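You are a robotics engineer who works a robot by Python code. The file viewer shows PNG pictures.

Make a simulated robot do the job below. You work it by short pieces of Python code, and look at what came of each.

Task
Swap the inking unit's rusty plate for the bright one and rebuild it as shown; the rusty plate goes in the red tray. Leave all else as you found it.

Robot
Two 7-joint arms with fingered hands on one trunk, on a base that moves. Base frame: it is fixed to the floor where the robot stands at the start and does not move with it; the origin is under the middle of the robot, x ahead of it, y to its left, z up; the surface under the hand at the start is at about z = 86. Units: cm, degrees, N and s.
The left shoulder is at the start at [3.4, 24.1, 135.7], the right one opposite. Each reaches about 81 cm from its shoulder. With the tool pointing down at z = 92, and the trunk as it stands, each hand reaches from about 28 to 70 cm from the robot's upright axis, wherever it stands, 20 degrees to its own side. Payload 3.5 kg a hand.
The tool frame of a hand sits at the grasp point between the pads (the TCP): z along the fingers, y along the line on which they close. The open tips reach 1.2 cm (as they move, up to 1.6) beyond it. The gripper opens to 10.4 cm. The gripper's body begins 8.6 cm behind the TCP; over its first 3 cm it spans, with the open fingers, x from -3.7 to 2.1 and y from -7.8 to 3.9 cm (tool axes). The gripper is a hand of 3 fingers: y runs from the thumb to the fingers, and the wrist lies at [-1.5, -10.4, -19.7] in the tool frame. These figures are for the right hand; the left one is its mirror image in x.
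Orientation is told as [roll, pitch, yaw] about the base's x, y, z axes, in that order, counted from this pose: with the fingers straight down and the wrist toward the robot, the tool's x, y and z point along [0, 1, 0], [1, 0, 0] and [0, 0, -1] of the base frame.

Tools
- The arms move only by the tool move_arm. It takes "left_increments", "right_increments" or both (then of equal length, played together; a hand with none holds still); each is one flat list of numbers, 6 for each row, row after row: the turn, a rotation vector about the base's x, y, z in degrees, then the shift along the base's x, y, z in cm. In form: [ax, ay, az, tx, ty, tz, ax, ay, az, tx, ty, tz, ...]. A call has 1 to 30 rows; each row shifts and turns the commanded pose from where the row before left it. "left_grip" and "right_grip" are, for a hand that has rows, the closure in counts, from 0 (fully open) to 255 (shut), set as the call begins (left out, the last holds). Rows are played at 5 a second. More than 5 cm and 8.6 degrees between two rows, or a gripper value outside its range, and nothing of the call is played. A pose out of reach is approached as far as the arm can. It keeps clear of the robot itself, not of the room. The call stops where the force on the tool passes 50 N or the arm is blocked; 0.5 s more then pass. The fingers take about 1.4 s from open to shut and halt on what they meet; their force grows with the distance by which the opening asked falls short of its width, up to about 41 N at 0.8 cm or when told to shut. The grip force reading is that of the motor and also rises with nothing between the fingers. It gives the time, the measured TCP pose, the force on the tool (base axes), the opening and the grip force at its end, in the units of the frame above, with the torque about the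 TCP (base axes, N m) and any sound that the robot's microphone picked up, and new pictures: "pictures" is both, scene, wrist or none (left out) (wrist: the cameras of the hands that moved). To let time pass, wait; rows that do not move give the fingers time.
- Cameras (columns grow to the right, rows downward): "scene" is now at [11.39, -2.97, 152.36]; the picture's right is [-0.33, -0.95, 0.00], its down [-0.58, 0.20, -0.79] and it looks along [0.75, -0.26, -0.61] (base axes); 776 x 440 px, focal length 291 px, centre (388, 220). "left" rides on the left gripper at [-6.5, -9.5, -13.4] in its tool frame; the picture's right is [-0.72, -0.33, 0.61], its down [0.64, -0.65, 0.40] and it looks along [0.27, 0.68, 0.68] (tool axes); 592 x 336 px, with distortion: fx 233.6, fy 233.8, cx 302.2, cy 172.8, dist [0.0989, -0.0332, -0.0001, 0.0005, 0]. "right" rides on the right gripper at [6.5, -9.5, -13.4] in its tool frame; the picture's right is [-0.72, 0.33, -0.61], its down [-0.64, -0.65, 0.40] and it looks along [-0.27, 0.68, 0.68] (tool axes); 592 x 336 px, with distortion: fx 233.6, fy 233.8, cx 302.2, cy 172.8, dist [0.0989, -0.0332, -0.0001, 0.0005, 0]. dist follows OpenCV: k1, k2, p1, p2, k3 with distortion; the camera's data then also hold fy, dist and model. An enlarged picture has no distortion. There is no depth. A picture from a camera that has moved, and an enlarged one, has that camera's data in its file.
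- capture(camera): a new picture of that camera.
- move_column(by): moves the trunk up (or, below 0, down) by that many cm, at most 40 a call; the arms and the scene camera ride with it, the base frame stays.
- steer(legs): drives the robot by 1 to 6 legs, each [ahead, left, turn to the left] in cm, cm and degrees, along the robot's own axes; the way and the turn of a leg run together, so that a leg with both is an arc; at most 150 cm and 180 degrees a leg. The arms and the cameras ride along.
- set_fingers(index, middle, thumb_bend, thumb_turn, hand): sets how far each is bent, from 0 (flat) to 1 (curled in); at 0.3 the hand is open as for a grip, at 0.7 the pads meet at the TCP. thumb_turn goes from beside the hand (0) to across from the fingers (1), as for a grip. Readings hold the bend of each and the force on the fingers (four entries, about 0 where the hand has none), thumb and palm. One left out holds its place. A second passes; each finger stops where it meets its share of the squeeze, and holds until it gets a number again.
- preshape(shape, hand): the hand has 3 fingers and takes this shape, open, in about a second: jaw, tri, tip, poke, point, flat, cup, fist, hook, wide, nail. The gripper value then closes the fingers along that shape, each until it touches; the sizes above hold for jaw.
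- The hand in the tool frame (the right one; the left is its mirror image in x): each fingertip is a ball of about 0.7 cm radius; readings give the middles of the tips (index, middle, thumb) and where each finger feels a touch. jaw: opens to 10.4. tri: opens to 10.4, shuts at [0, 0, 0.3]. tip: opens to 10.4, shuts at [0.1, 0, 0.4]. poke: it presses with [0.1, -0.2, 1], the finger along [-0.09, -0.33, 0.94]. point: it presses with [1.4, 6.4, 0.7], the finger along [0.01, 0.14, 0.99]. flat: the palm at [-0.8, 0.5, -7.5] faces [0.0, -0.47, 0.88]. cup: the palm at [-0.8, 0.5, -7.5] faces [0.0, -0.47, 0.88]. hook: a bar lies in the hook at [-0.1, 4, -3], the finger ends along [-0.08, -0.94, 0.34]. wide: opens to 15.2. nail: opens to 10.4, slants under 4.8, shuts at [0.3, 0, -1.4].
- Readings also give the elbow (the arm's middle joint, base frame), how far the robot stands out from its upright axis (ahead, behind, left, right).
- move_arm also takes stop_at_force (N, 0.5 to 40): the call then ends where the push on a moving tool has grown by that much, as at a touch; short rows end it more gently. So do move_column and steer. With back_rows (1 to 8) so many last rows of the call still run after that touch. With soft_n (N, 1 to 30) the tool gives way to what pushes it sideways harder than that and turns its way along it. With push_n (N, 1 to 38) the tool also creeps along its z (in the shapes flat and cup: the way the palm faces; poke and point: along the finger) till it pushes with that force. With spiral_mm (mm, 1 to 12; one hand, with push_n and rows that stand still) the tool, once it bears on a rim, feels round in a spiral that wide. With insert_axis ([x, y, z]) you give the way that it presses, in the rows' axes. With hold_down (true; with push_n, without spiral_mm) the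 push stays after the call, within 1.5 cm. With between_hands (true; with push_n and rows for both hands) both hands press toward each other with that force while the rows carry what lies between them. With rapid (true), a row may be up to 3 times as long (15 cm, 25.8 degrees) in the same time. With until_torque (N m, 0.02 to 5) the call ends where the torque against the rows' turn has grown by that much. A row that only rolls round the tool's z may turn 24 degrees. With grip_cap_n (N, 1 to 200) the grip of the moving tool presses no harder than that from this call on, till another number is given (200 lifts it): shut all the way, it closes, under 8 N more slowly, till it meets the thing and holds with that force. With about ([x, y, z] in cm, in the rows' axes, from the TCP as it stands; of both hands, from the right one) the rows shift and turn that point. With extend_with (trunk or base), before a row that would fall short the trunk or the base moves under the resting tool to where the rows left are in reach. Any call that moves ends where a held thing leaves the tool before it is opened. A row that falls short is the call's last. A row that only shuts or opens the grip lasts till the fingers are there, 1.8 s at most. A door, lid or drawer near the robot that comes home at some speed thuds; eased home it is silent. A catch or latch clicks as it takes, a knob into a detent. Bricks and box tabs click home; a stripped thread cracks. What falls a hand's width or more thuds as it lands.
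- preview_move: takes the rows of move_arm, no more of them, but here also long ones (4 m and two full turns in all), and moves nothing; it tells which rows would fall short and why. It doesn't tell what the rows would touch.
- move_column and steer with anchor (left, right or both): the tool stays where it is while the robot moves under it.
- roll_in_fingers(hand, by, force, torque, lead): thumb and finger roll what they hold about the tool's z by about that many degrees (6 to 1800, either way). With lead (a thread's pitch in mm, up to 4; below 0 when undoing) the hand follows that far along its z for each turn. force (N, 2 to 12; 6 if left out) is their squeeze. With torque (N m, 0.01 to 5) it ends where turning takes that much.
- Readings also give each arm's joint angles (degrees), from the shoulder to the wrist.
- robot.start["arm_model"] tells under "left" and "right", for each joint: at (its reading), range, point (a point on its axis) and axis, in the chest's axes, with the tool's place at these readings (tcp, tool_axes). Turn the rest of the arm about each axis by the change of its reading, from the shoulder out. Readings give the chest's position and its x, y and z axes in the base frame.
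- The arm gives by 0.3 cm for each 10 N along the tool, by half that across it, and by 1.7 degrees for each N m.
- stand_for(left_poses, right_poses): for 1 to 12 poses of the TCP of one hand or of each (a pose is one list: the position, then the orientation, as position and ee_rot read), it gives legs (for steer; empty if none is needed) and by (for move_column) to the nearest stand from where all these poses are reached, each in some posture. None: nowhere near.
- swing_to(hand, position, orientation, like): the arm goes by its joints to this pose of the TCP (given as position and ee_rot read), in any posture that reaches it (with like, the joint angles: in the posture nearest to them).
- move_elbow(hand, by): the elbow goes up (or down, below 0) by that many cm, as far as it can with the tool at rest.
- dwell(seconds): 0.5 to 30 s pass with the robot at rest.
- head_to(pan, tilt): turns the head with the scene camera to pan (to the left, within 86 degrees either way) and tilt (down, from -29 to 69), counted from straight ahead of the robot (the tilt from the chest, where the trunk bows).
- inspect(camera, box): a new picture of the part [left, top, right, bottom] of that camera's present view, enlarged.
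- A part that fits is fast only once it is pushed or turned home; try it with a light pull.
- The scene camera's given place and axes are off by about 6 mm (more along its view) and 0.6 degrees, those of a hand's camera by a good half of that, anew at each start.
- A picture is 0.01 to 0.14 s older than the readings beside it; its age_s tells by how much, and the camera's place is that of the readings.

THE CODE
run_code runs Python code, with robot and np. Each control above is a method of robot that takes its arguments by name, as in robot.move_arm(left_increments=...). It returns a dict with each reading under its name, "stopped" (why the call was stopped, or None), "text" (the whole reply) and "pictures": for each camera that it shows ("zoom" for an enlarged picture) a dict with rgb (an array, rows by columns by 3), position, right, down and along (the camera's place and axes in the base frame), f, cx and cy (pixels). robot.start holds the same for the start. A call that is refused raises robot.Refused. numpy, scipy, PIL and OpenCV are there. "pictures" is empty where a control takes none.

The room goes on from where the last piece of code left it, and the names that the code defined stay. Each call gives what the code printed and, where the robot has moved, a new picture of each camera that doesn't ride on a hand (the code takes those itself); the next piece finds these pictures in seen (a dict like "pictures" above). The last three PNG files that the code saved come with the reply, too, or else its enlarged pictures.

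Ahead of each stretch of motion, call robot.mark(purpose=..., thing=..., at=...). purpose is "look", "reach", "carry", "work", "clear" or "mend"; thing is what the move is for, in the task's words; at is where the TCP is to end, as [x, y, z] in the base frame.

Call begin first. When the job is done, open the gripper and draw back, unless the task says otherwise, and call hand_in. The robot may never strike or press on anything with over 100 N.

Request:
begin()

```text
The code runs in /workdir/runs/start0.
t: 0.0
left_position: [39.67, 10.16, 109.2]
left_ee_rot: [0.0, 0.1, 0.1]
left_contact_force: [0.7, 1.0, -0.5]
left_moment: [-0.01, 0.0, -0.04]
left_opening: 10.32
left_grip_force: 0.1
left_shape: jaw
left_bend: [0.3, 0.3, 0.3, 0.97]
left_finger forces: [0.0, 0.1, 0.1, 0.0, 0.1, 0.1]
left_fingertips: [[-0.61, 5.82, 0.26], [1.1, 5.86, 0.38], [0.05, -5.9, 0.17]]
left_joint angles: [21.0, 2.6, -30.3, 130.7, -7.5, -113.5, 26.7]
left_elbow: [15.48, 24.11, 107.97]
right_position: [38.35, -22.02, 108.15]
right_ee_rot: [-0.1, -0.1, 0.0]
right_contact_force: [-0.4, 0.0, 0.3]
right_moment: [0.02, -0.02, -0.02]
right_opening: 10.36
right_grip_force: 0.1
right_shape: jaw
right_bend: [0.3, 0.3, 0.3, 0.97]
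right_finger forces: [0.0, 0.0, 0.0, 0.0, 0.0, 0.0]
right_fingertips: [[0.64, 5.66, 0.32], [-1.03, 5.88, 0.42], [-0.02, -5.94, 0.15]]
right_joint angles: [10.3, 12.2, -7.4, 139.3, 7.4, -108.7, 14.8]
right_elbow: [10.23, -29.98, 106.84]
trunk travel left (down, up): [-45.2, 30.2]
robot x, y, heading: [0.1, 0.05, -0.3]
stands out: [47.3, 24.0, 31.0, 35.8]
chest position: [1.4, 0.03, 135.85]
chest axes: [[0.9993, 0.0, -0.0382], [0.0, 1.0, 0.0], [0.0382, 0.0, 0.9993]]
head pan, tilt: [-19.1, 37.6]
at 0 s; pictures: scene
```

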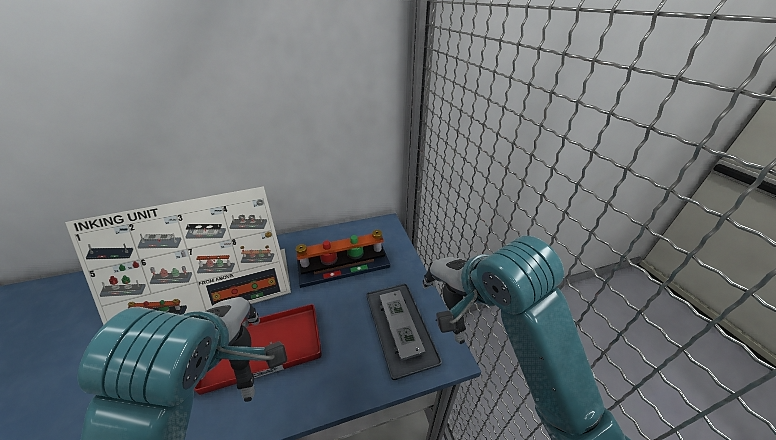

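```python
from PIL import Image
import cv2
def sv(p,name):
    Image.fromarray(np.asarray(p['rgb']).astype(np.uint8)).save(name)
r=robot.inspect(camera='scene',box=[60,180,300,330]); print(r['text']); 
p=r['pictures']['zoom']; sv(p,'a.png'); print(p['rgb'].shape,{k:v for k,v in p.items() if k!='rgb'})
r=robot.inspect(camera='scene',box=[285,220,405,295]); sv(r['pictures']['zoom'],'b.png'); zU=r['pictures']['zoom']
r=robot.inspect(camera='scene',box=[340,275,470,385]); sv(r['pictures']['zoom'],'c.png'); zP=r['pictures']['zoom']
print(robot.start.keys()); print(robot.start['arm_model'])
```

```text
2.93 times; it has an f, cx and cy of its own
(440, 776, 3) {'position': array([ 11.39,  -2.97, 152.36]), 'right': array([-0.3265, -0.9452,  0.    ]), 'down': array([-0.5773,  0.1995, -0.7918]), 'along': array([ 0.7484, -0.2586, -0.6108]), 'f': 853.8, 'cx': 998.1, 'cy': 117.3, 'age_s': 0.04}
dict_keys(['stopped', 'text', 't', 'left_position', 'left_ee_rot', 'left_contact_force', 'left_moment', 'left_opening', 'left_grip_force', 'left_shape', 'left_bend', 'left_finger forces', 'left_fingertips', 'left_joint angles', 'left_elbow', 'right_position', 'right_ee_rot', 'right_contact_force', 'right_moment', 'right_opening', 'right_grip_force', 'right_shape', 'right_bend', 'right_finger forces', 'right_fingertips', 'right_joint angles', 'right_elbow', 'trunk travel left (down, up)', 'robot x, y, heading', 'stands out', 'chest position', 'chest axes', 'head pan, tilt', 'pictures', 'arm_model'])
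{'left': {'at': [20.95, 2.65, -30.3, 130.74, -7.53, -113.45, 26.67], 'range': [[-66.0, 170.0], [-23.0, 147.0], [-147.0, 147.0], [2.0, 144.0], [-164.0, 164.0], [-115.0, 115.0], [-172.0, 172.0]], 'point': [[2.0, 17.35, 0.0], [2.0, 24.05, 0.0], [5.23, 24.47, -8.44], [15.11, 24.0, -27.31], [20.84, 19.48, -21.44], [28.11, 11.68, -5.8], [31.59, 11.69, -10.06]], 'axis': [[0.0, -1.0, 0.0], [0.9339, 0.0, 0.3576], [-0.3572, -0.0462, 0.9329], [-0.4568, -0.8625, -0.2176], [-0.3841, 0.4119, -0.8263], [-0.3478, -0.8936, -0.2838], [-0.6318, -0.0003, 0.7752]], 'slides': [False, False, False, False, False, False, False], 'tcp': [39.3, 10.18, -25.11], 'tool_axes': [[-0.0002, 1.0, 0.0002], [0.9993, 0.0002, 0.038], [0.038, 0.0002, -0.9993]]}, 'right': {'at': [10.3, 12.24, -7.39, 139.34, 7.41, -108.74, 14.84], 'range': [[-66.0, 170.0], [-23.0, 147.0], [-147.0, 147.0], [2.0, 144.0], [-164.0, 164.0], [-115.0, 115.0], [-172.0, 172.0]], 'point': [[2.0, -17.35, 0.0], [2.0, -24.05, 0.0], [3.58, -25.97, -8.7], [10.09, -30.08, -28.57], [17.06, -28.04, -22.67], [26.65, -23.45, -7.0], [30.13, -23.45, -11.27]], 'axis': [[0.0, -1.0, 0.0], [-0.9839, 0.0, -0.1788], [0.1748, -0.2119, -0.9615], [0.089, -0.9692, 0.2298], [0.5064, 0.2427, 0.8275], [0.1988, -0.9666, 0.1618], [0.6319, 0.0002, -0.7751]], 'slides': [False, False, False, False, False, False, False], 'tcp': [37.84, -21.93, -26.31], 'tool_axes': [[-0.0004, 1.0, 0.0], [0.9993, 0.0004, 0.0382], [0.0382, 0.0, -0.9993]]}}
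at 0 s; pictures: a.png, b.png, c.png
```

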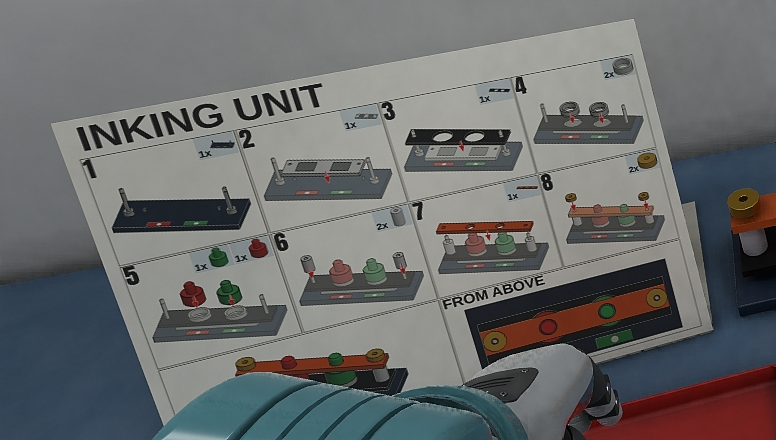

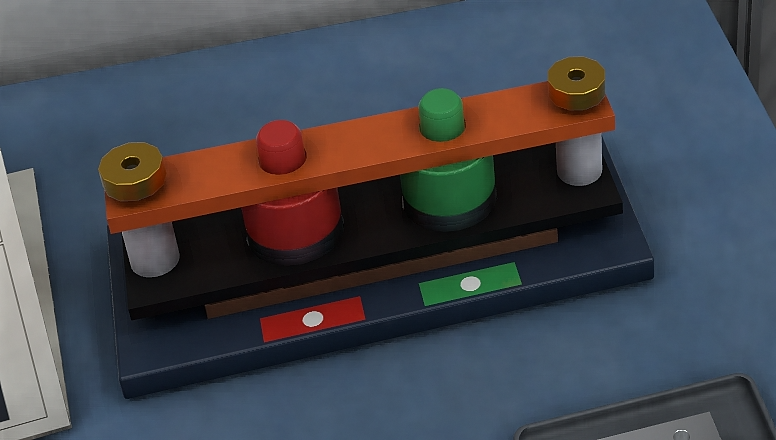

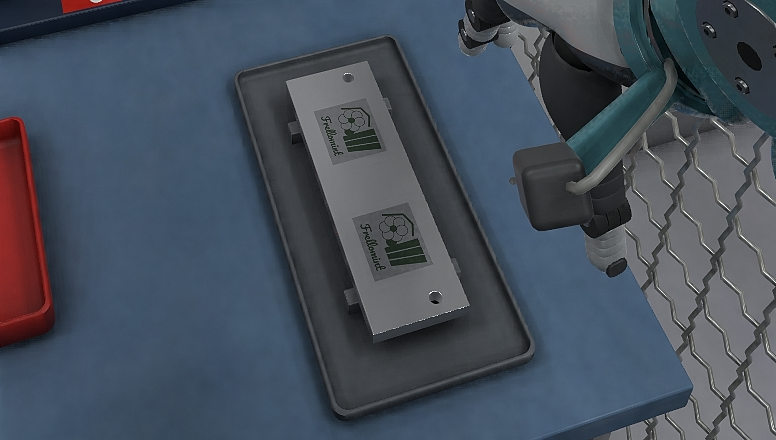

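```python
def zoom(box,name=None,cam='scene'):
    r=robot.inspect(camera=cam,box=[int(b) for b in box]); p=r['pictures']['zoom']
    if name: sv(p,name)
    return p
zoom([70,205,190,275],'a.png');zoom([165,190,285,260],'b.png');zoom([85,250,205,320],'c.png')
```

```text
at 0 s; pictures: a.png, b.png, c.png
```

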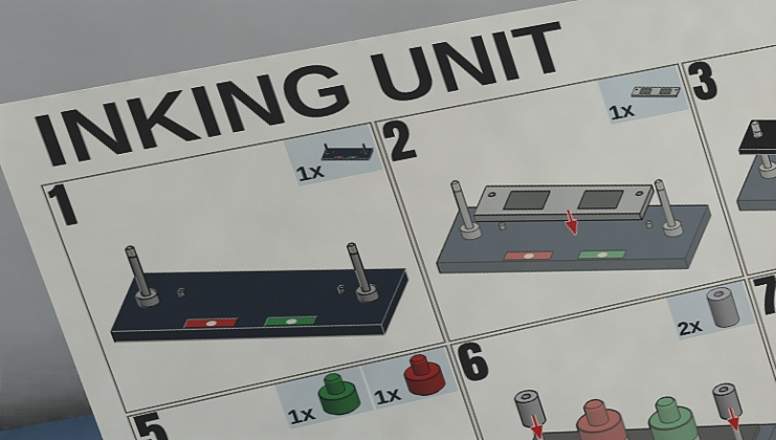

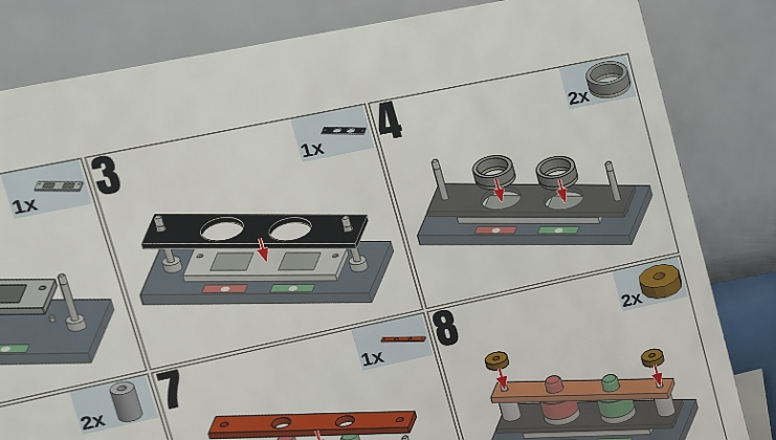

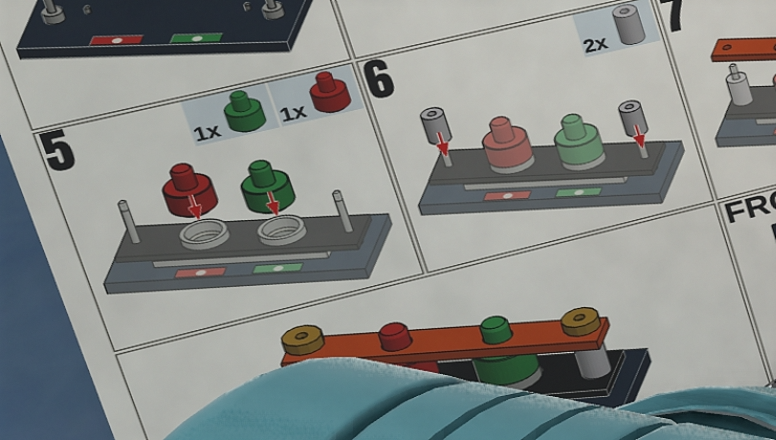

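```python
zoom([180,235,300,315],'a.png')
pl=robot.capture(camera='left')['pictures']['left']; sv(pl,'b.png')
pr=robot.capture(camera='right')['pictures']['right']; sv(pr,'c.png')
print({k:v for k,v in pr.items() if k!='rgb'})
```

```text
{'position': array([ 28.78, -15.65, 121.57]), 'right': array([ 0.3267, -0.7196,  0.6127]), 'down': array([-0.6531, -0.6405, -0.404 ]), 'along': array([ 0.6832, -0.2682, -0.6793]), 'f': 233.6, 'cx': 302.2, 'cy': 172.8, 'fy': 233.8, 'dist': array([ 0.0989, -0.0332, -0.0001,  0.0005,  0.    ]), 'model': 'radial', 'age_s': 0.022}
at 0 s; pictures: a.png, b.png, c.png
```

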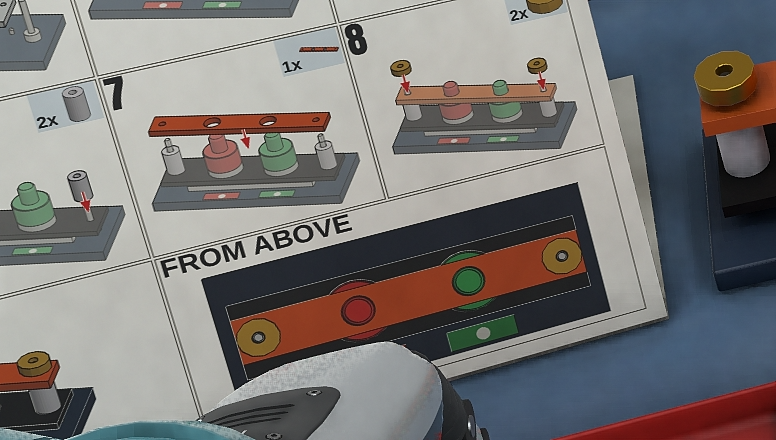

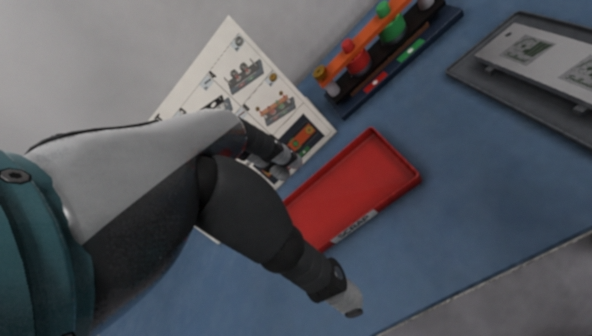

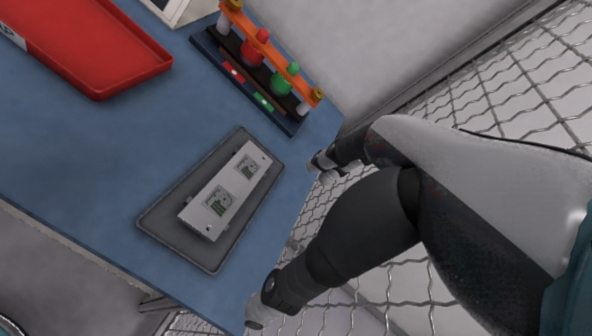

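```python
zR=zoom([180,0,340,140],'a.png','right'); zL=zoom([300,0,480,125],'b.png','left'); zRP=zoom([125,120,305,285],'c.png','right')
for z in (zR,zL,zRP,zU,zP): print({k:v for k,v in z.items() if k!='rgb'})
```

```text
{'position': array([ 28.78, -15.65, 121.57]), 'right': array([ 0.3267, -0.7196,  0.6127]), 'down': array([-0.6531, -0.6405, -0.404 ]), 'along': array([ 0.6832, -0.2682, -0.6793]), 'f': 585.4, 'cx': 398.2, 'cy': 414.7, 'age_s': 0.022}
{'position': array([ 30.23,   3.58, 122.72]), 'right': array([-0.3262, -0.72  , -0.6125]), 'down': array([-0.6533,  0.64  , -0.4043]), 'along': array([ 0.6831,  0.2683, -0.6792]), 'f': 650.7, 'cx': 62.4, 'cy': 461.6, 'age_s': 0.016}
{'position': array([ 28.78, -15.65, 121.57]), 'right': array([ 0.3267, -0.7196,  0.6127]), 'down': array([-0.6531, -0.6405, -0.404 ]), 'along': array([ 0.6832, -0.2682, -0.6793]), 'f': 481.3, 'cx': 468.1, 'cy': 108.0, 'age_s': 0.022}
{'position': array([ 11.39,  -2.97, 152.36]), 'right': array([-0.3265, -0.9452,  0.    ]), 'down': array([-0.5773,  0.1995, -0.7918]), 'along': array([ 0.7484, -0.2586, -0.6108]), 'f': 1707.7, 'cx': 640.3, 'cy': 0.0, 'age_s': 0.04}
{'position': array([ 11.39,  -2.97, 152.36]), 'right': array([-0.3265, -0.9452,  0.    ]), 'down': array([-0.5773,  0.1995, -0.7918]), 'along': array([ 0.7484, -0.2586, -0.6108]), 'f': 1164.3, 'cx': 320.0, 'cy': -220.0, 'age_s': 0.04}
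at 0 s; pictures: a.png, b.png, c.png
```

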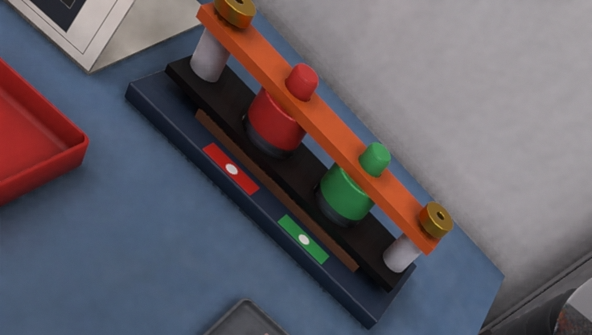

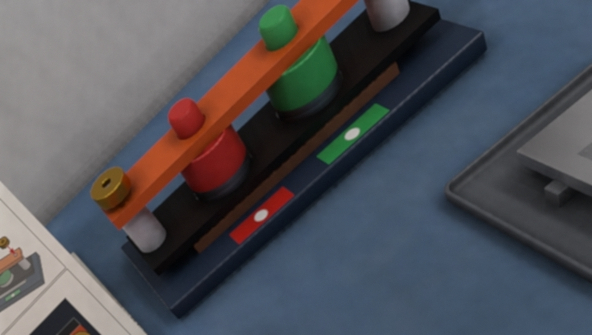

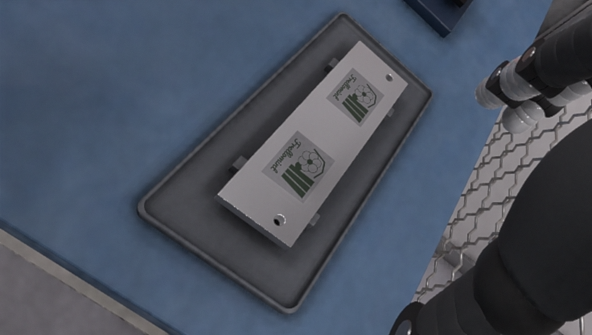

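```python
np.set_printoptions(precision=2,suppress=True,linewidth=150)
def ray(p,u,v):
    if 'dist' in p and p.get('dist') is not None:
        K=np.array([[p['f'],0,p['cx']],[0,p.get('fy',p['f']),p['cy']],[0,0,1]])
        x,y=cv2.undistortPoints(np.array([[[u,v]]],float),K,np.array(p['dist'],float))[0,0]
    else:
        x=(u-p['cx'])/p['f']; y=(v-p['cy'])/p['f']
    d=np.array(p['along'])+x*np.array(p['right'])+y*np.array(p['down'])
    return np.array(p['position'],float),d/np.linalg.norm(d)
def atz(p,u,v,z):
    o,d=ray(p,u,v); return o+d*(z-o[2])/d[2]
def tri(*obs):
    A=np.zeros((3,3));b=np.zeros(3);rs=[]
    for p,u,v in obs:
        o,d=ray(p,u,v);M=np.eye(3)-np.outer(d,d);A+=M;b+=M@o;rs.append((o,M))
    X=np.linalg.solve(A,b)
    return X,np.array([np.linalg.norm(M@(X-o)) for o,M in rs])
def proj(p,X):
    X=np.asarray(X,float)-p['position']
    z=X@p['along'];x=X@p['right']/z;y=X@p['down']/z
    if 'dist' in p:
        k=p['dist'];r2=x*x+y*y;s=1+k[0]*r2+k[1]*r2*r2;x=x*s;y=y*s
    return np.array([p['f']*x+p['cx'],p.get('fy',p['f'])*y+p['cy']]).T
print('reddot',tri((zU,313,319),(zR,232,169),(zL,261,215)))
print('greendot',tri((zU,470,284),(zR,305,239),(zL,352,134)))
print('nutL',tri((zU,131,162),(zL,106,183)))
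print('nutR',tri((zU,576,74),(zR,440,217)))
print('redtop',tri((zU,280,133),(zR,303,74),(zL,183,110)))
print('greentop',tri((zU,441,101),(zR,377,153),(zL,276,18)))
print('base FL top',tri((zU,121,380),(zR,131,82),(zL,172,309)))
print('base FR top',tri((zU,654,259),(zR,376,321),(zL,484,32)))
print('base FL bot',tri((zU,125,398),(zR,125,97),(zL,178,318)))
print('base FR bot',tri((zU,653,277),(zR,369,329),(zL,487,46)))
print('bar FL top',tri((zU,107,213),(zR,201,5),(zL,118,222)))
print('bar FR top',tri((zU,615,113),(zR,433,248)))
print('hole far',tri((zP,348,77),(zRP,389,77)))
print('hole near',tri((zP,435,297),(zRP,280,219)))
for a,b in [((286,81),(360,41)),((368,61),(408,83)),((469,305),(291,246)),((373,335),(217,194))]:
    print('plate',tri((zP,*a),(zRP,*b)))
```

```text
reddot (array([70.33, -5.96, 88.59]), array([0.4, 0.2, 0.3]))
greendot (array([ 70.38, -13.89,  88.36]), array([0.38, 0.27, 0.3 ]))
nutL (array([77.45,  0.71, 95.17]), array([0.18, 0.18]))
nutR (array([ 73.73, -20.9 ,  97.53]), array([0.28, 0.28]))
redtop (array([74.29, -6.05, 97.13]), array([0.6 , 0.37, 0.32]))
greentop (array([ 74.42, -13.95,  96.89]), array([0.56, 0.39, 0.3 ]))
base FL top (array([69.2 ,  3.23, 88.83]), array([0.35, 0.17, 0.37]))
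base FR top (array([ 69.11, -23.2 ,  88.18]), array([0.46, 0.36, 0.26]))
base FL bot (array([69.48,  3.32, 87.27]), array([0.36, 0.11, 0.26]))
base FR bot (array([ 69.13, -23.24,  86.95]), array([0.36, 0.28, 0.19]))
bar FL top (array([72.92,  2.19, 95.62]), array([0.55, 0.28, 0.56]))
bar FR top (array([ 71.51, -22.13,  96.39]), array([0.35, 0.35]))
hole far (array([ 55.53, -20.05,  91.71]), array([0.14, 0.14]))
hole near (array([ 41.08, -19.84,  90.5 ]), array([0.14, 0.14]))
plate (array([ 57.12, -16.41,  90.94]), array([0.11, 0.11]))
plate (array([ 55.98, -21.57,  92.17]), array([0.14, 0.14]))
plate (array([ 40.23, -21.51,  90.1 ]), array([0.16, 0.16]))
plate (array([ 40.23, -15.9 ,  90.37]), array([0.09, 0.09]))
at 0 s; pictures: none, as the robot has not moved
```

```python
S0=robot.start['pictures']['scene']
for n,(u,v) in dict(tabFR=(480,374),tabBR=(396,213),tabF=(290,437),tabBL=(0,286),redFR=(321,357),redBR=(314,306),redFL=(196,394),greyBL=(366,294),greyBR=(406,285),greyFR=(441,364),greyFL=(391,380),sheetR=(290,293),sheetR2=(288,290)).items():
    print(n,atz(S0,u,v,86.3))
print('R cam')
for n,(u,v) in dict(edge=(0,197),edge2=(200,305),redc1=(172,66),redc2=(98,100),g1=(242,127),g2=(284,165),g3=(214,275),g4=(136,221),tabBR=(344,117)).items():
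    print(n,atz(pr,u,v,86.3))
print('L cam')
for n,(u,v) in dict(edge=(380,333),edge2=(590,230),redc1=(372,128),redc2=(422,178),g1=(447,72),g2=(518,12),sheet=(336,134),sheetl=(220,243)).items():
    print(n,atz(pl,u,v,86.3))
for yaw in (0,):
    print(robot.stand_for(right_poses=[[74,-21,97,0,0,yaw],[74,-10,88,0,0,yaw],[74,1,97,0,0,yaw],[48,-19,89,0,0,90],[74,-10,108,0,0,yaw]])['text'])
Image.fromarray(S0['rgb']).resize((1552,880),Image.LANCZOS).save('a.png')
```

```text
tabFR [ 33.19 -31.95  86.3 ]
tabBR [ 95.48 -35.27  86.3 ]
tabF [34.93  8.49 86.3 ]
tabBL [99.38 84.5  86.3 ]
redFR [48.46  0.58 86.3 ]
redBR [63.07  0.21 86.3 ]
redFL [49.09 26.53 86.3 ]
greyBL [ 62.34 -14.07  86.3 ]
greyBR [ 61.66 -25.83  86.3 ]
greyFR [ 37.97 -24.85  86.3 ]
greyFL [ 38.4  -12.99  86.3 ]
sheetR [69.63  5.98 86.3 ]
sheetR2 [70.9   6.44 86.3 ]
R cam
edge [34.24 -2.62 86.3 ]
edge2 [ 34.57 -25.21  86.3 ]
redc1 [62.54  1.31 86.3 ]
redc2 [48.77  1.42 86.3 ]
g1 [ 62.61 -13.8   86.3 ]
g2 [ 62.37 -25.08  86.3 ]
g3 [ 38.13 -24.7   86.3 ]
g4 [ 38.67 -12.75  86.3 ]
tabBR [ 95.28 -33.79  86.3 ]
L cam
edge [35.02 18.24 86.3 ]
edge2 [34.19 -6.58 86.3 ]
redc1 [63.26  0.54 86.3 ]
redc2 [48.73  0.71 86.3 ]
g1 [ 61.8  -14.04  86.3 ]
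g2 [ 61.8  -25.76  86.3 ]
sheet [68.91  6.64 86.3 ]
sheetl [67.67 47.39 86.3 ]
legs: [[15.0, 0.0, 0.0]]
by: -20.0
at 0 s; pictures: scene, a.png
```

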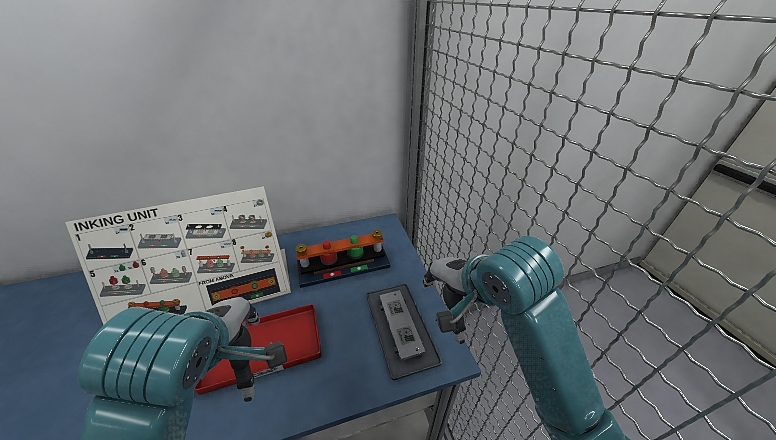

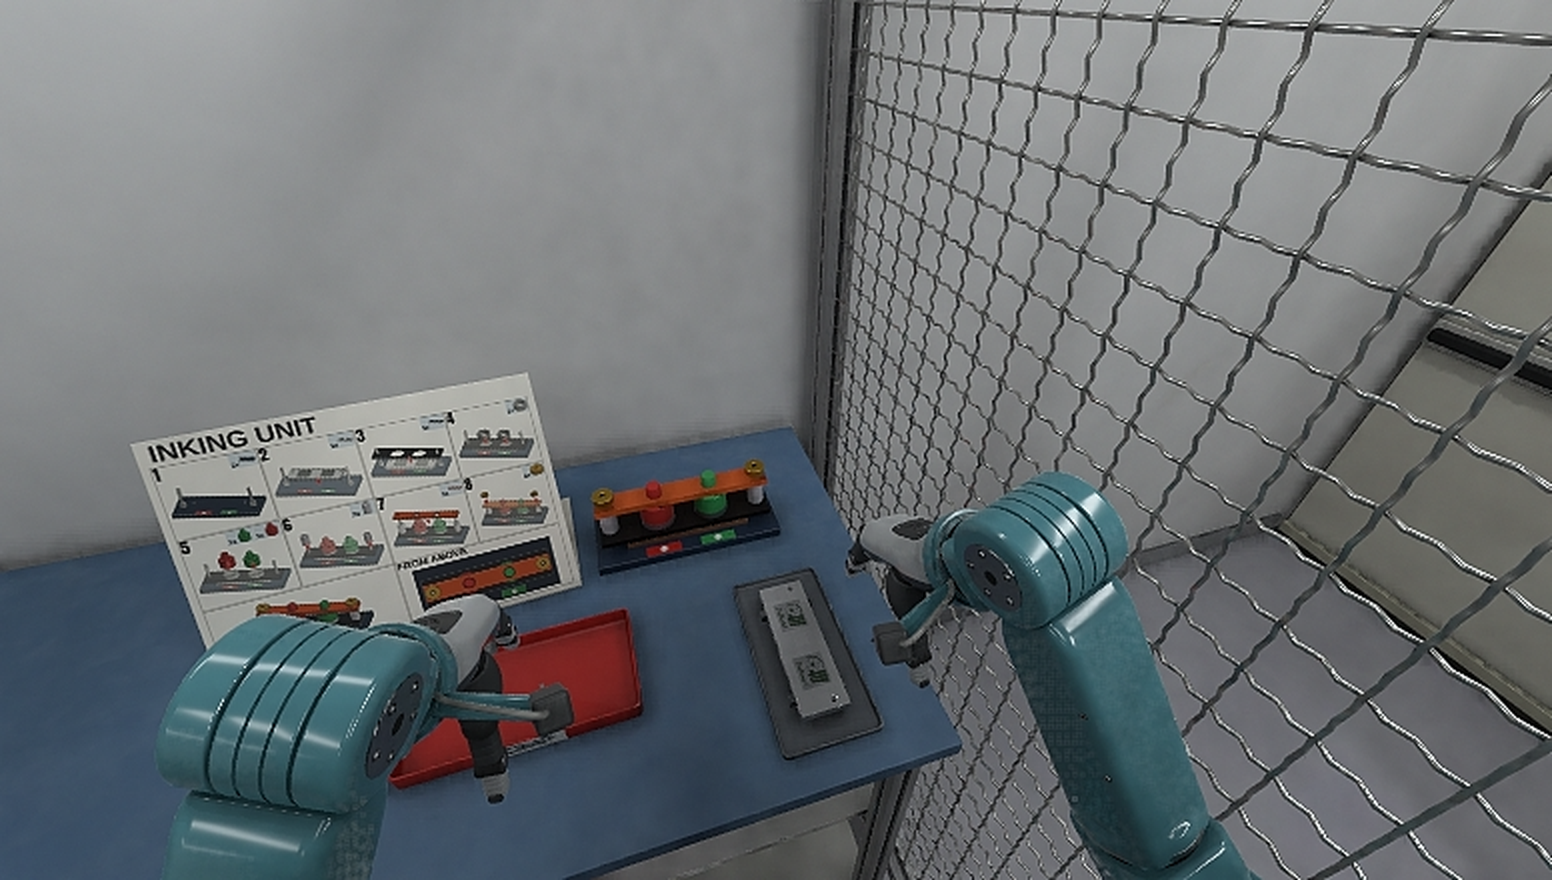

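```python
zT=zoom([330,350,520,440],'a.png')
zF=zoom([330,0,592,140],'b.png','right')
zN=zoom([290,232,330,272],'c.png')
for n,(u,v) in dict(post=(428,100),post2=(422,230)).items():
    o,d=ray(S0,u,v);print(n,o+d*(96-o[0])/d[0], np.degrees(np.arctan2(d[1],d[0])))
for n,(u,v) in dict(a=(400,112),b=(560,20)).items():
    o,d=ray(pr,u,v);print(n,o+d*(96-o[0])/d[0], np.degrees(np.arctan2(d[1],d[0])))
```

```text
post [ 96.   -45.27 126.8 ] -26.563184736858506
post2 [ 96.   -47.35  74.18] -27.67779311514629
a [ 96.   -42.99  99.32] -22.13612395786372
b [ 96.   -44.96 130.84] -23.559806240428788
at 0 s; pictures: a.png, b.png, c.png
```

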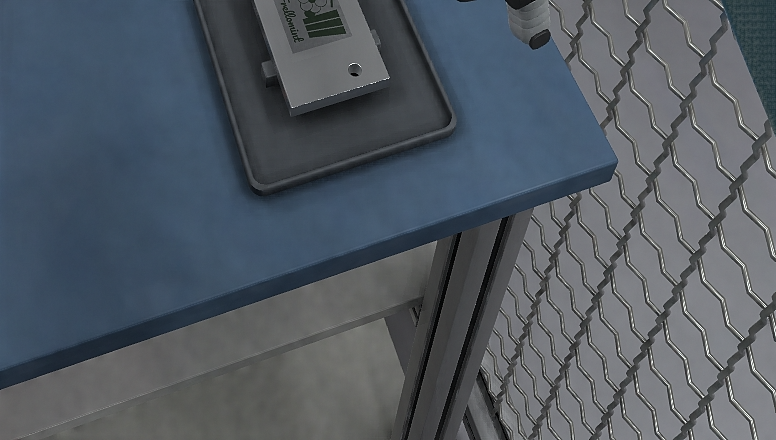

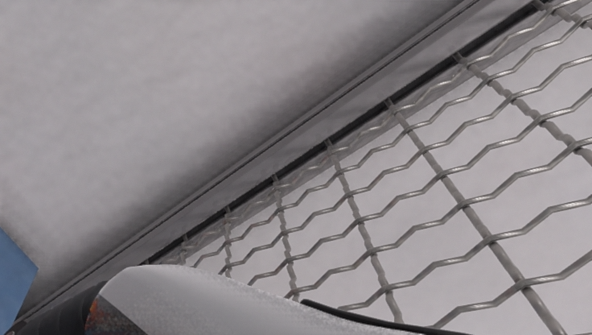

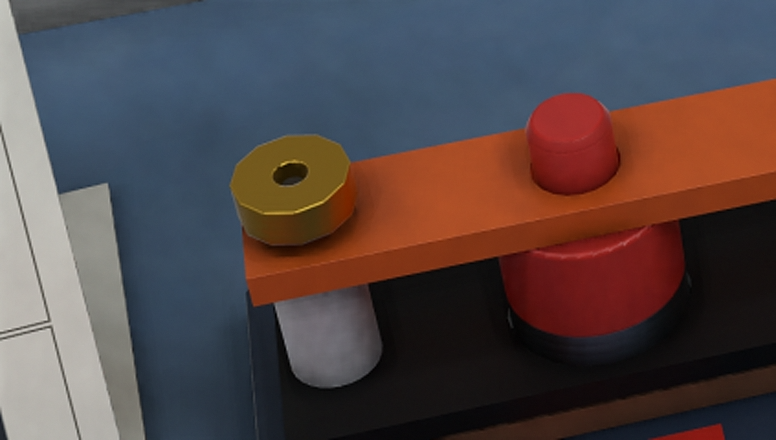

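```python
robot.mark(purpose='look',thing='room under the table',at=[38.35,-22.02,108.15])
r=robot.head_to(pan=-10,tilt=66); print(r['text']); S1=r['pictures']['scene']; print({k:v for k,v in S1.items() if k!='rgb'})
Image.fromarray(S1['rgb']).resize((1552,880),Image.LANCZOS).save('a.png')
```

```text
t: 1.3
left_position: [39.67, 10.16, 109.2]
left_ee_rot: [0.0, 0.1, 0.1]
left_contact_force: [-0.4, 0.1, -0.7]
left_moment: [-0.01, -0.01, 0.04]
left_opening: 10.32
left_grip_force: 0.1
left_shape: jaw
left_bend: [0.3, 0.3, 0.3, 0.97]
left_finger forces: [0.0, 0.0, 0.0, 0.1, 0.0, 0.0]
left_fingertips: [[-0.61, 5.82, 0.26], [1.1, 5.86, 0.38], [0.05, -5.9, 0.17]]
left_joint angles: [21.0, 2.6, -30.3, 130.7, -7.5, -113.5, 26.7]
left_elbow: [15.48, 24.11, 107.97]
right_position: [38.35, -22.03, 108.15]
right_ee_rot: [-0.1, -0.1, 0.0]
right_contact_force: [0.1, -0.6, 0.7]
right_moment: [0.01, 0.03, 0.01]
right_opening: 10.36
right_grip_force: 0.0
right_shape: jaw
right_bend: [0.3, 0.3, 0.3, 0.97]
right_finger forces: [0.0, 0.1, 0.1, 0.1, 0.0, 0.0]
right_fingertips: [[0.64, 5.66, 0.32], [-1.03, 5.88, 0.42], [-0.02, -5.94, 0.15]]
right_joint angles: [10.3, 12.2, -7.4, 139.3, 7.4, -108.7, 14.8]
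right_elbow: [10.32, -30.08, 106.9]
trunk travel left (down, up): [-45.2, 30.2]
robot x, y, heading: [0.1, 0.05, -0.3]
stands out: [47.3, 24.0, 31.0, 35.8]
chest position: [1.4, 0.03, 135.85]
chest axes: [[0.9993, 0.0, -0.0382], [0.0, 1.0, 0.0], [0.0382, 0.0, 0.9993]]
head pan, tilt: [-9.9, 65.9]
{'position': array([  8.88,  -1.07, 148.51]), 'right': array([-0.17, -0.98,  0.  ]), 'down': array([-0.9 ,  0.16, -0.41]), 'along': array([ 0.4 , -0.07, -0.91]), 'f': 291.1, 'cx': 388.0, 'cy': 220.0, 'age_s': 0.035}
at 1 s; pictures: scene, a.png
```

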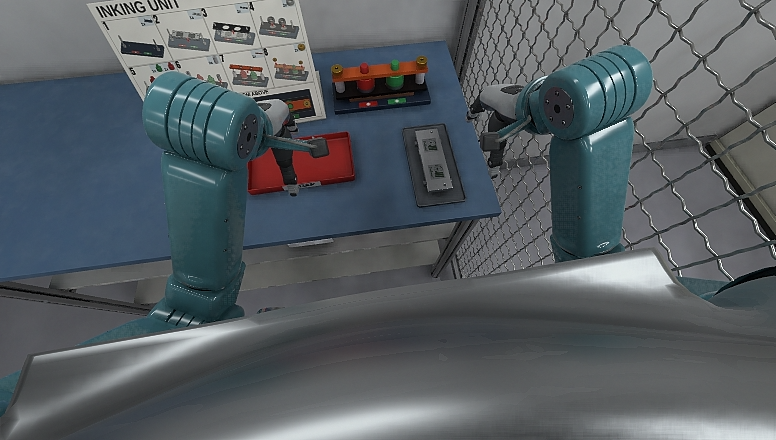

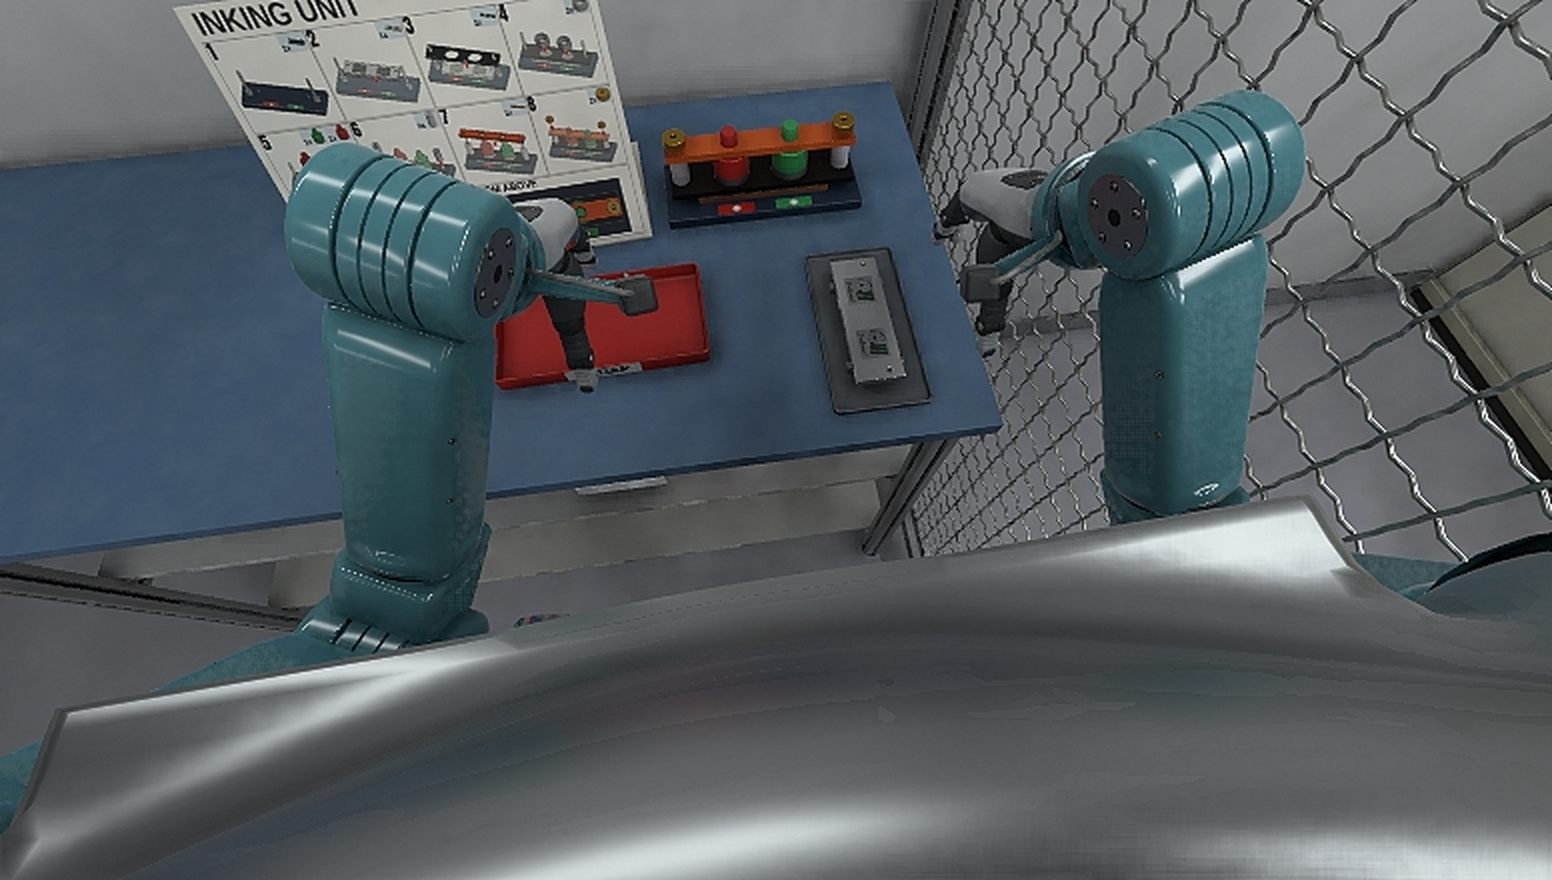

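```python
zB=zoom([220,205,480,330],'a.png')
for n,(u,v,z) in dict(legfoot=(436,277,0),basebit=(270,309,15),basebit2=(270,309,25),basebit0=(270,309,0),fencefoot=(455,262,5),handleL=(288,246,78),handleR=(333,240,78),edge=(300,241,86.3),edgeL=(0,279,86.3),corner=(500,213,86.3)).items():
    print(n,atz(S1,u,v,z))
for z in (10,20,30,40,50,60,70):
    print(z,atz(S1,350,264,z),atz(S1,350,248,z),atz(S1,350,283,z))
print(tri((S1,437,241),(zT,422,299)), tri((S1,500,213),(zT,617,162)))
```

```text
legfoot [ 38.52 -31.31   0.  ]
basebit [34.33 47.42 15.  ]
basebit2 [32.42 43.79 25.  ]
basebit0 [37.19 52.87  0.  ]
fencefoot [ 43.32 -41.62   5.  ]
handleL [37.23 19.87 78.  ]
handleR [36.87  8.4  78.  ]
edge [34.63 14.68 86.3 ]
edgeL [37.04 78.56 86.3 ]
corner [ 33.53 -32.31  86.3 ]
10 [50.   10.56 10.  ] [58.16  9.57 10.  ] [40.78 11.67 10.  ]
20 [47.03  9.72 20.  ] [54.6  8.8 20. ] [38.48 10.75 20.  ]
30 [44.06  8.88 30.  ] [51.04  8.04 30.  ] [36.18  9.83 30.  ]
40 [41.09  8.04 40.  ] [47.48  7.27 40.  ] [33.87  8.91 40.  ]
50 [38.12  7.2  50.  ] [43.93  6.5  50.  ] [31.57  7.99 50.  ]
60 [35.15  6.36 60.  ] [40.37  5.73 60.  ] [29.27  7.07 60.  ]
70 [32.19  5.52 70.  ] [36.81  4.96 70.  ] [26.96  6.15 70.  ]
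(array([ 31.6 , -18.88,  81.47]), array([1.85, 1.85])) (array([ 33.72, -32.64,  85.73]), array([0.06, 0.06]))
at 1 s; pictures: a.png
```

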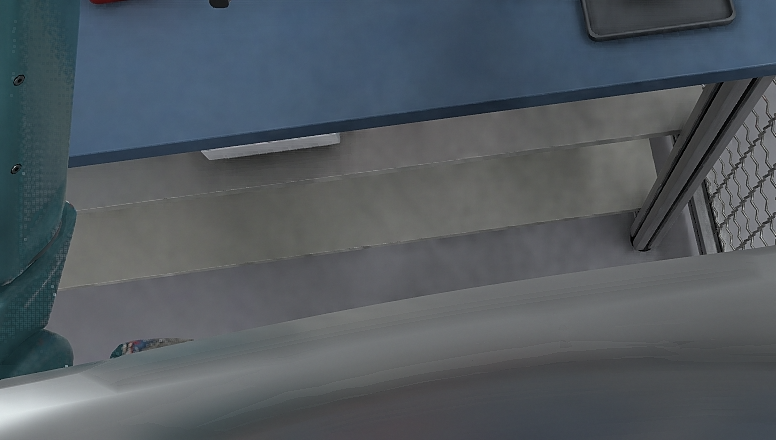

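```python
import time
for x in (62,66,70,74,78,82,86):
    r=robot.stand_for(right_poses=[[x,-22,89,0,0,0]]); print(x,r['text'].replace('\n',' | '))
for x in (58,62,66,70):
    r=robot.stand_for(left_poses=[[x,-10,88.5,0,0,0]]); print('L',x,r['text'].replace('\n',' | '))
print(robot.preview_move(right_increments=[0,0,0,32,0,-19])['text'])
print(robot.preview_move(left_increments=[0,0,0,22.3,-20,-20.7])['text'])
print(robot.preview_move(right_increments=[0,0,-90,-2.3,3,-18.5])['text'])
print(robot.preview_move(left_increments=[0,0,-90,-3.7,-29,-19.5])['text'])
```

```text
62 legs: [] | by: -20.0
66 legs: [[7.5, 0.0, 0.0]] | by: -10.0
70 legs: [[7.5, 0.0, 0.0]] | by: -20.0
74 legs: [[15.0, 0.0, 0.0]] | by: -10.0
78 legs: [[15.0, 0.0, 0.0]] | by: -20.0
82 legs: [[7.5, 0.0, 0.0], [0.0, 0.0, 15.0]] | by: -30.0
86 legs: [[15.0, 0.0, 0.0], [0.0, 0.0, 15.0]] | by: -20.0
L 58 legs: [[7.5, -7.5, 0.0]] | by: -10.0
L 62 legs: [[7.5, -7.5, 0.0]] | by: -20.0
L 66 legs: [[15.0, -7.5, 0.0]] | by: -10.0
L 70 legs: [[15.0, -7.5, 0.0]] | by: -20.0
right hand would fall short: row 1 (row 1: the arm is stretched; short by 4.2 cm and 0.0 degrees; the last pose is in reach with the trunk moved by -20.0 cm; with extend_with the robot looks for a place from which the rows are in reach)
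right fingertips at the last pose, as now bent (base frame): [[76.0, -21.3, 88.7], [76.1, -23.0, 88.6], [64.3, -21.9, 88.8]]
left hand would fall short: row 1 (row 1: joint 2 at its end (1 is at the shoulder); short by 6.2 cm and 0.0 degrees; the last pose is in reach with the trunk moved by -25.0 cm; with extend_with the robot looks for a place from which the rows are in reach)
left fingertips at the last pose, as now bent (base frame): [[67.8, -10.4, 88.2], [67.9, -8.7, 88.1], [56.1, -9.8, 88.3]]
every row is in reach
right fingertips at the last pose, as now bent (base frame): [[36.5, -24.7, 89.2], [34.8, -24.8, 89.1], [35.9, -13.0, 89.3]]
every row is in reach
left fingertips at the last pose, as now bent (base frame): [[35.4, -24.6, 89.4], [37.1, -24.7, 89.3], [36.0, -12.9, 89.5]]
at 1 s; pictures: scene
```

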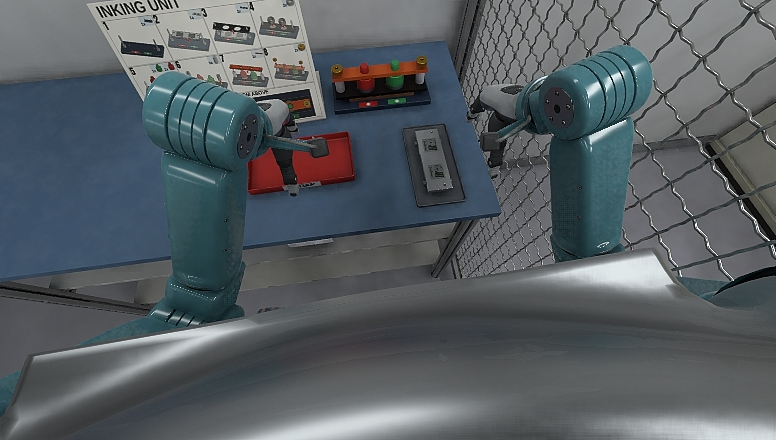

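```python
from scipy.spatial.transform import Rotation as Rot
cur=np.array([38.35,-22.03,108.15])
t0=time.time()
for yaw in (0,45,90,-90):
    print('yaw',yaw)
    for x in (26,30,34,40,46):
        s=''
        for y in (-38,-28,-20,-12,-4,4,12,20):
            d=np.array([x,y,87.5])-cur
            t=robot.preview_move(right_increments=[0,0,yaw/2,d[0]/2,d[1]/2,d[2]/2]*2)['text']
            s+=' ok  ' if t.startswith('every') else ' '+(t.split('short by ')[1].split(' cm')[0] if 'short by' in t else '??').ljust(4)
        print(x,s)
    if time.time()-t0>100: break
print(time.time()-t0)
```

```text
yaw 0
26  ok   ok   ok   ok   ok   10.5 14.3 12.0
30  ok   ok   ok   ok   ok   ok   ok   6.8 
34  ok   ok   ok   ok   ok   ok   ok   6.2 
40  ok   ok   ok   ok   ok   ok   4.7  13.4
46  ok   ok   ok   ok   ok   ok   6.5  15.3
yaw 45
26  ok   ok   ok   ok   ok   ok   ok   ok  
30  ok   ok   ok   ok   ok   ok   ok   ok  
34  ok   ok   ok   ok   ok   ok   ok   ok  
40  ok   ok   ok   ok   ok   ok   ok   9.4 
46  ok   ok   ok   ok   ok   ok   ok   7.0 
yaw 90
26  ok   ok   ok   ok   ok   ok   ok   ok  
30  ok   ok   ok   ok   ok   ok   ok   5.1 
34  ok   ok   ok   ok   ok   ok   ok   6.4 
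40  ok   ok   ok   ok   ok   ok   ok   1.2 
46  ok   ok   ok   ok   ok   ok   ok   6.9 
yaw -90
26  ok   ok   ok   5.4  7.5  8.6  11.4 20.1
30  ok   ok   ok   1.9  3.3  0.7  9.3  19.5
34  ok   ok   ok   ok   0.9  7.1  12.5 17.4
40  ok   ok   ok   ok   ok   9.7  15.8 21.9
46  ok   ok   ok   ok   1.3  11.4 18.8 0.4 
51.881003618240356
at 1 s; pictures: scene
```

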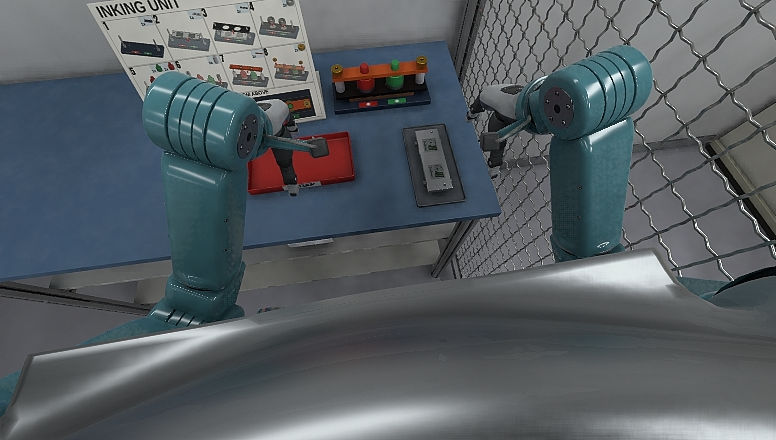

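```python
KEYS=['t','stopped','right_position','right_ee_rot','right_contact_force','right_moment','right_opening','right_grip_force','right_finger forces','right_fingertips','right_joint angles','right_elbow']
last=None
def show(r,extra=()):
    global last
    last=r
    print(' | '.join(f"{k.replace('right_','')}: {r.get(k)}" for k in list(KEYS)+list(extra)))
    known=('t:','left_','right_','trunk travel','robot x','stands out','chest ','head pan')
    for l in r['text'].split('\n'):
        if l and not l.startswith(known): print('   >>',l)
robot.mark(purpose='reach',thing='inking unit',at=[49.4,-8,100])
r=robot.steer(legs=[[11,14,0]]); show(r,['robot x, y, heading','stands out'])
if not r['stopped']:
    r=robot.move_column(by=-8); show(r,['robot x, y, heading','stands out','chest position','chest axes','left_position','left_ee_rot'])
    r=robot.head_to(pan=-20,tilt=45)
```

```text
t: 3.3 | stopped: None | position: [49.04, -8.13, 107.96] | ee_rot: [-0.1, -0.1, 0.0] | contact_force: [0.0, -0.3, 1.0] | moment: [0.0, -0.01, 0.02] | opening: 10.36 | grip_force: 0.1 | finger forces: [0.0, 0.0, 0.0, 0.1, 0.0, 0.1] | fingertips: [[0.64, 5.66, 0.32], [-1.03, 5.88, 0.42], [-0.02, -5.94, 0.15]] | joint angles: [10.3, 12.2, -7.4, 139.3, 7.4, -108.7, 14.8] | elbow: [21.19, -16.13, 106.87] | robot x, y, heading: [10.83, 13.76, -0.4] | stands out: [47.3, 24.0, 30.9, 35.8]
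t: 4.9 | stopped: None | position: [49.04, -7.9, 100.12] | ee_rot: [-0.1, -0.2, 0.0] | contact_force: [-1.3, 0.8, -0.2] | moment: [-0.01, 0.0, -0.01] | opening: 10.36 | grip_force: 0.0 | finger forces: [0.0, 0.0, 0.0, 0.1, 0.1, 0.1] | fingertips: [[0.64, 5.66, 0.32], [-1.03, 5.88, 0.42], [-0.02, -5.94, 0.15]] | joint angles: [10.7, 13.7, -8.0, 142.3, 8.0, -109.5, 16.7] | elbow: [21.58, -16.89, 98.78] | robot x, y, heading: [10.84, 13.79, -0.4] | stands out: [47.3, 24.0, 29.7, 36.6] | chest position: [13.73, 13.81, 127.82] | chest axes: [[0.9971, 0.0, -0.0765], [0.0, 1.0, -0.0001], [0.0765, 0.0001, 0.9971]] | left_position: [50.62, 24.04, 101.32] | left_ee_rot: [0.0, 0.1, 0.1]
at 6 s; pictures: scene
```

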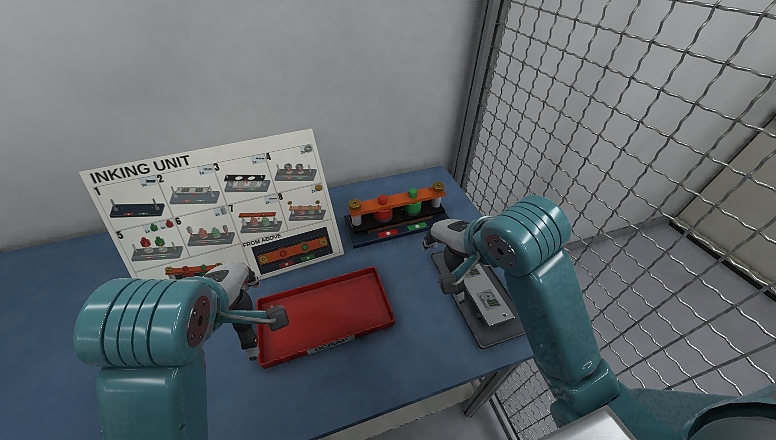

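```python
def cap(cam,name=None):
    p=robot.capture(camera=cam)['pictures'][cam]
    if name: sv(p,name)
    return p
def zoomat(cam,X,halfw,name=None,p=None):
    """enlarge around 3D point X, halfw in cm"""
    p=p or cap(cam)
    H,W=p['rgb'].shape[:2]
    u,v=proj(p,X); d=(np.array(X)-p['position'])@p['along']
    hw=halfw*p['f']/d; hh=hw*H/W
    box=[max(0,u-hw),max(0,v-hh),min(W,u+hw),min(H,v+hh)]
    return zoom([round(b) for b in box],name,cam)
S2=cap('scene'); R2=cap('right'); L2=cap('left')
zS2=zoomat('scene',[74,-10,92],16,'a.png',S2)
im=np.vstack([R2['rgb'],L2['rgb']]); Image.fromarray(im).save('b.png')
zR2=zoomat('right',[74,-10,92],18,'c.png',R2)
```

```text
at 6 s; pictures: a.png, b.png, c.png
```

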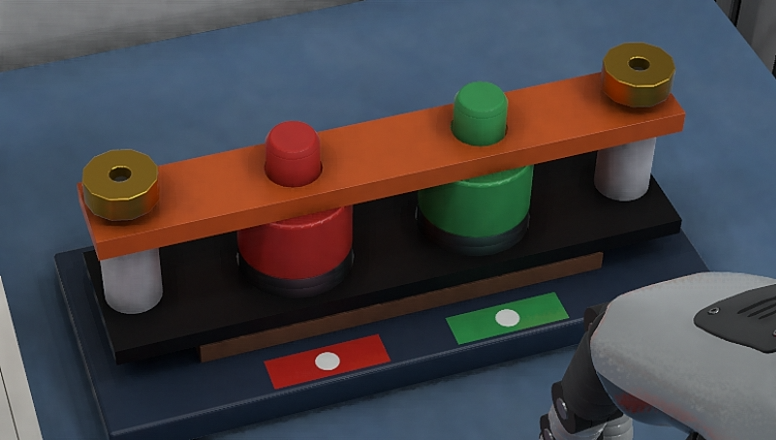

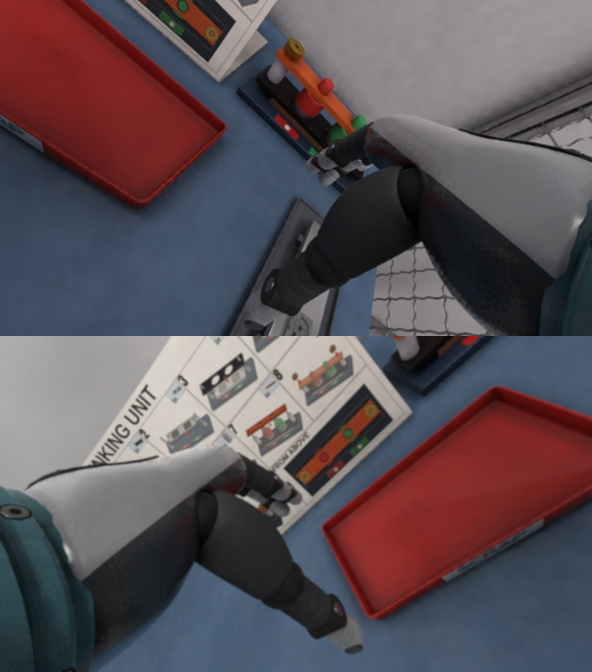

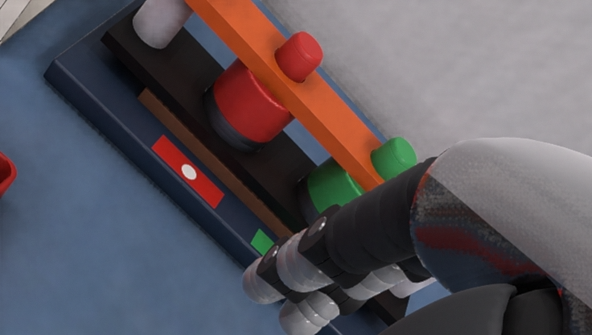

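```python
zoom([230,0,400,165],'a.png','left')
zoom([110,215,345,300],'b.png')
zoom([275,150,345,225],'c.png')
zR2b=zoomat('right',[74,0,93],8,None,R2)
```

```text
at 6 s; pictures: a.png, b.png, c.png
```

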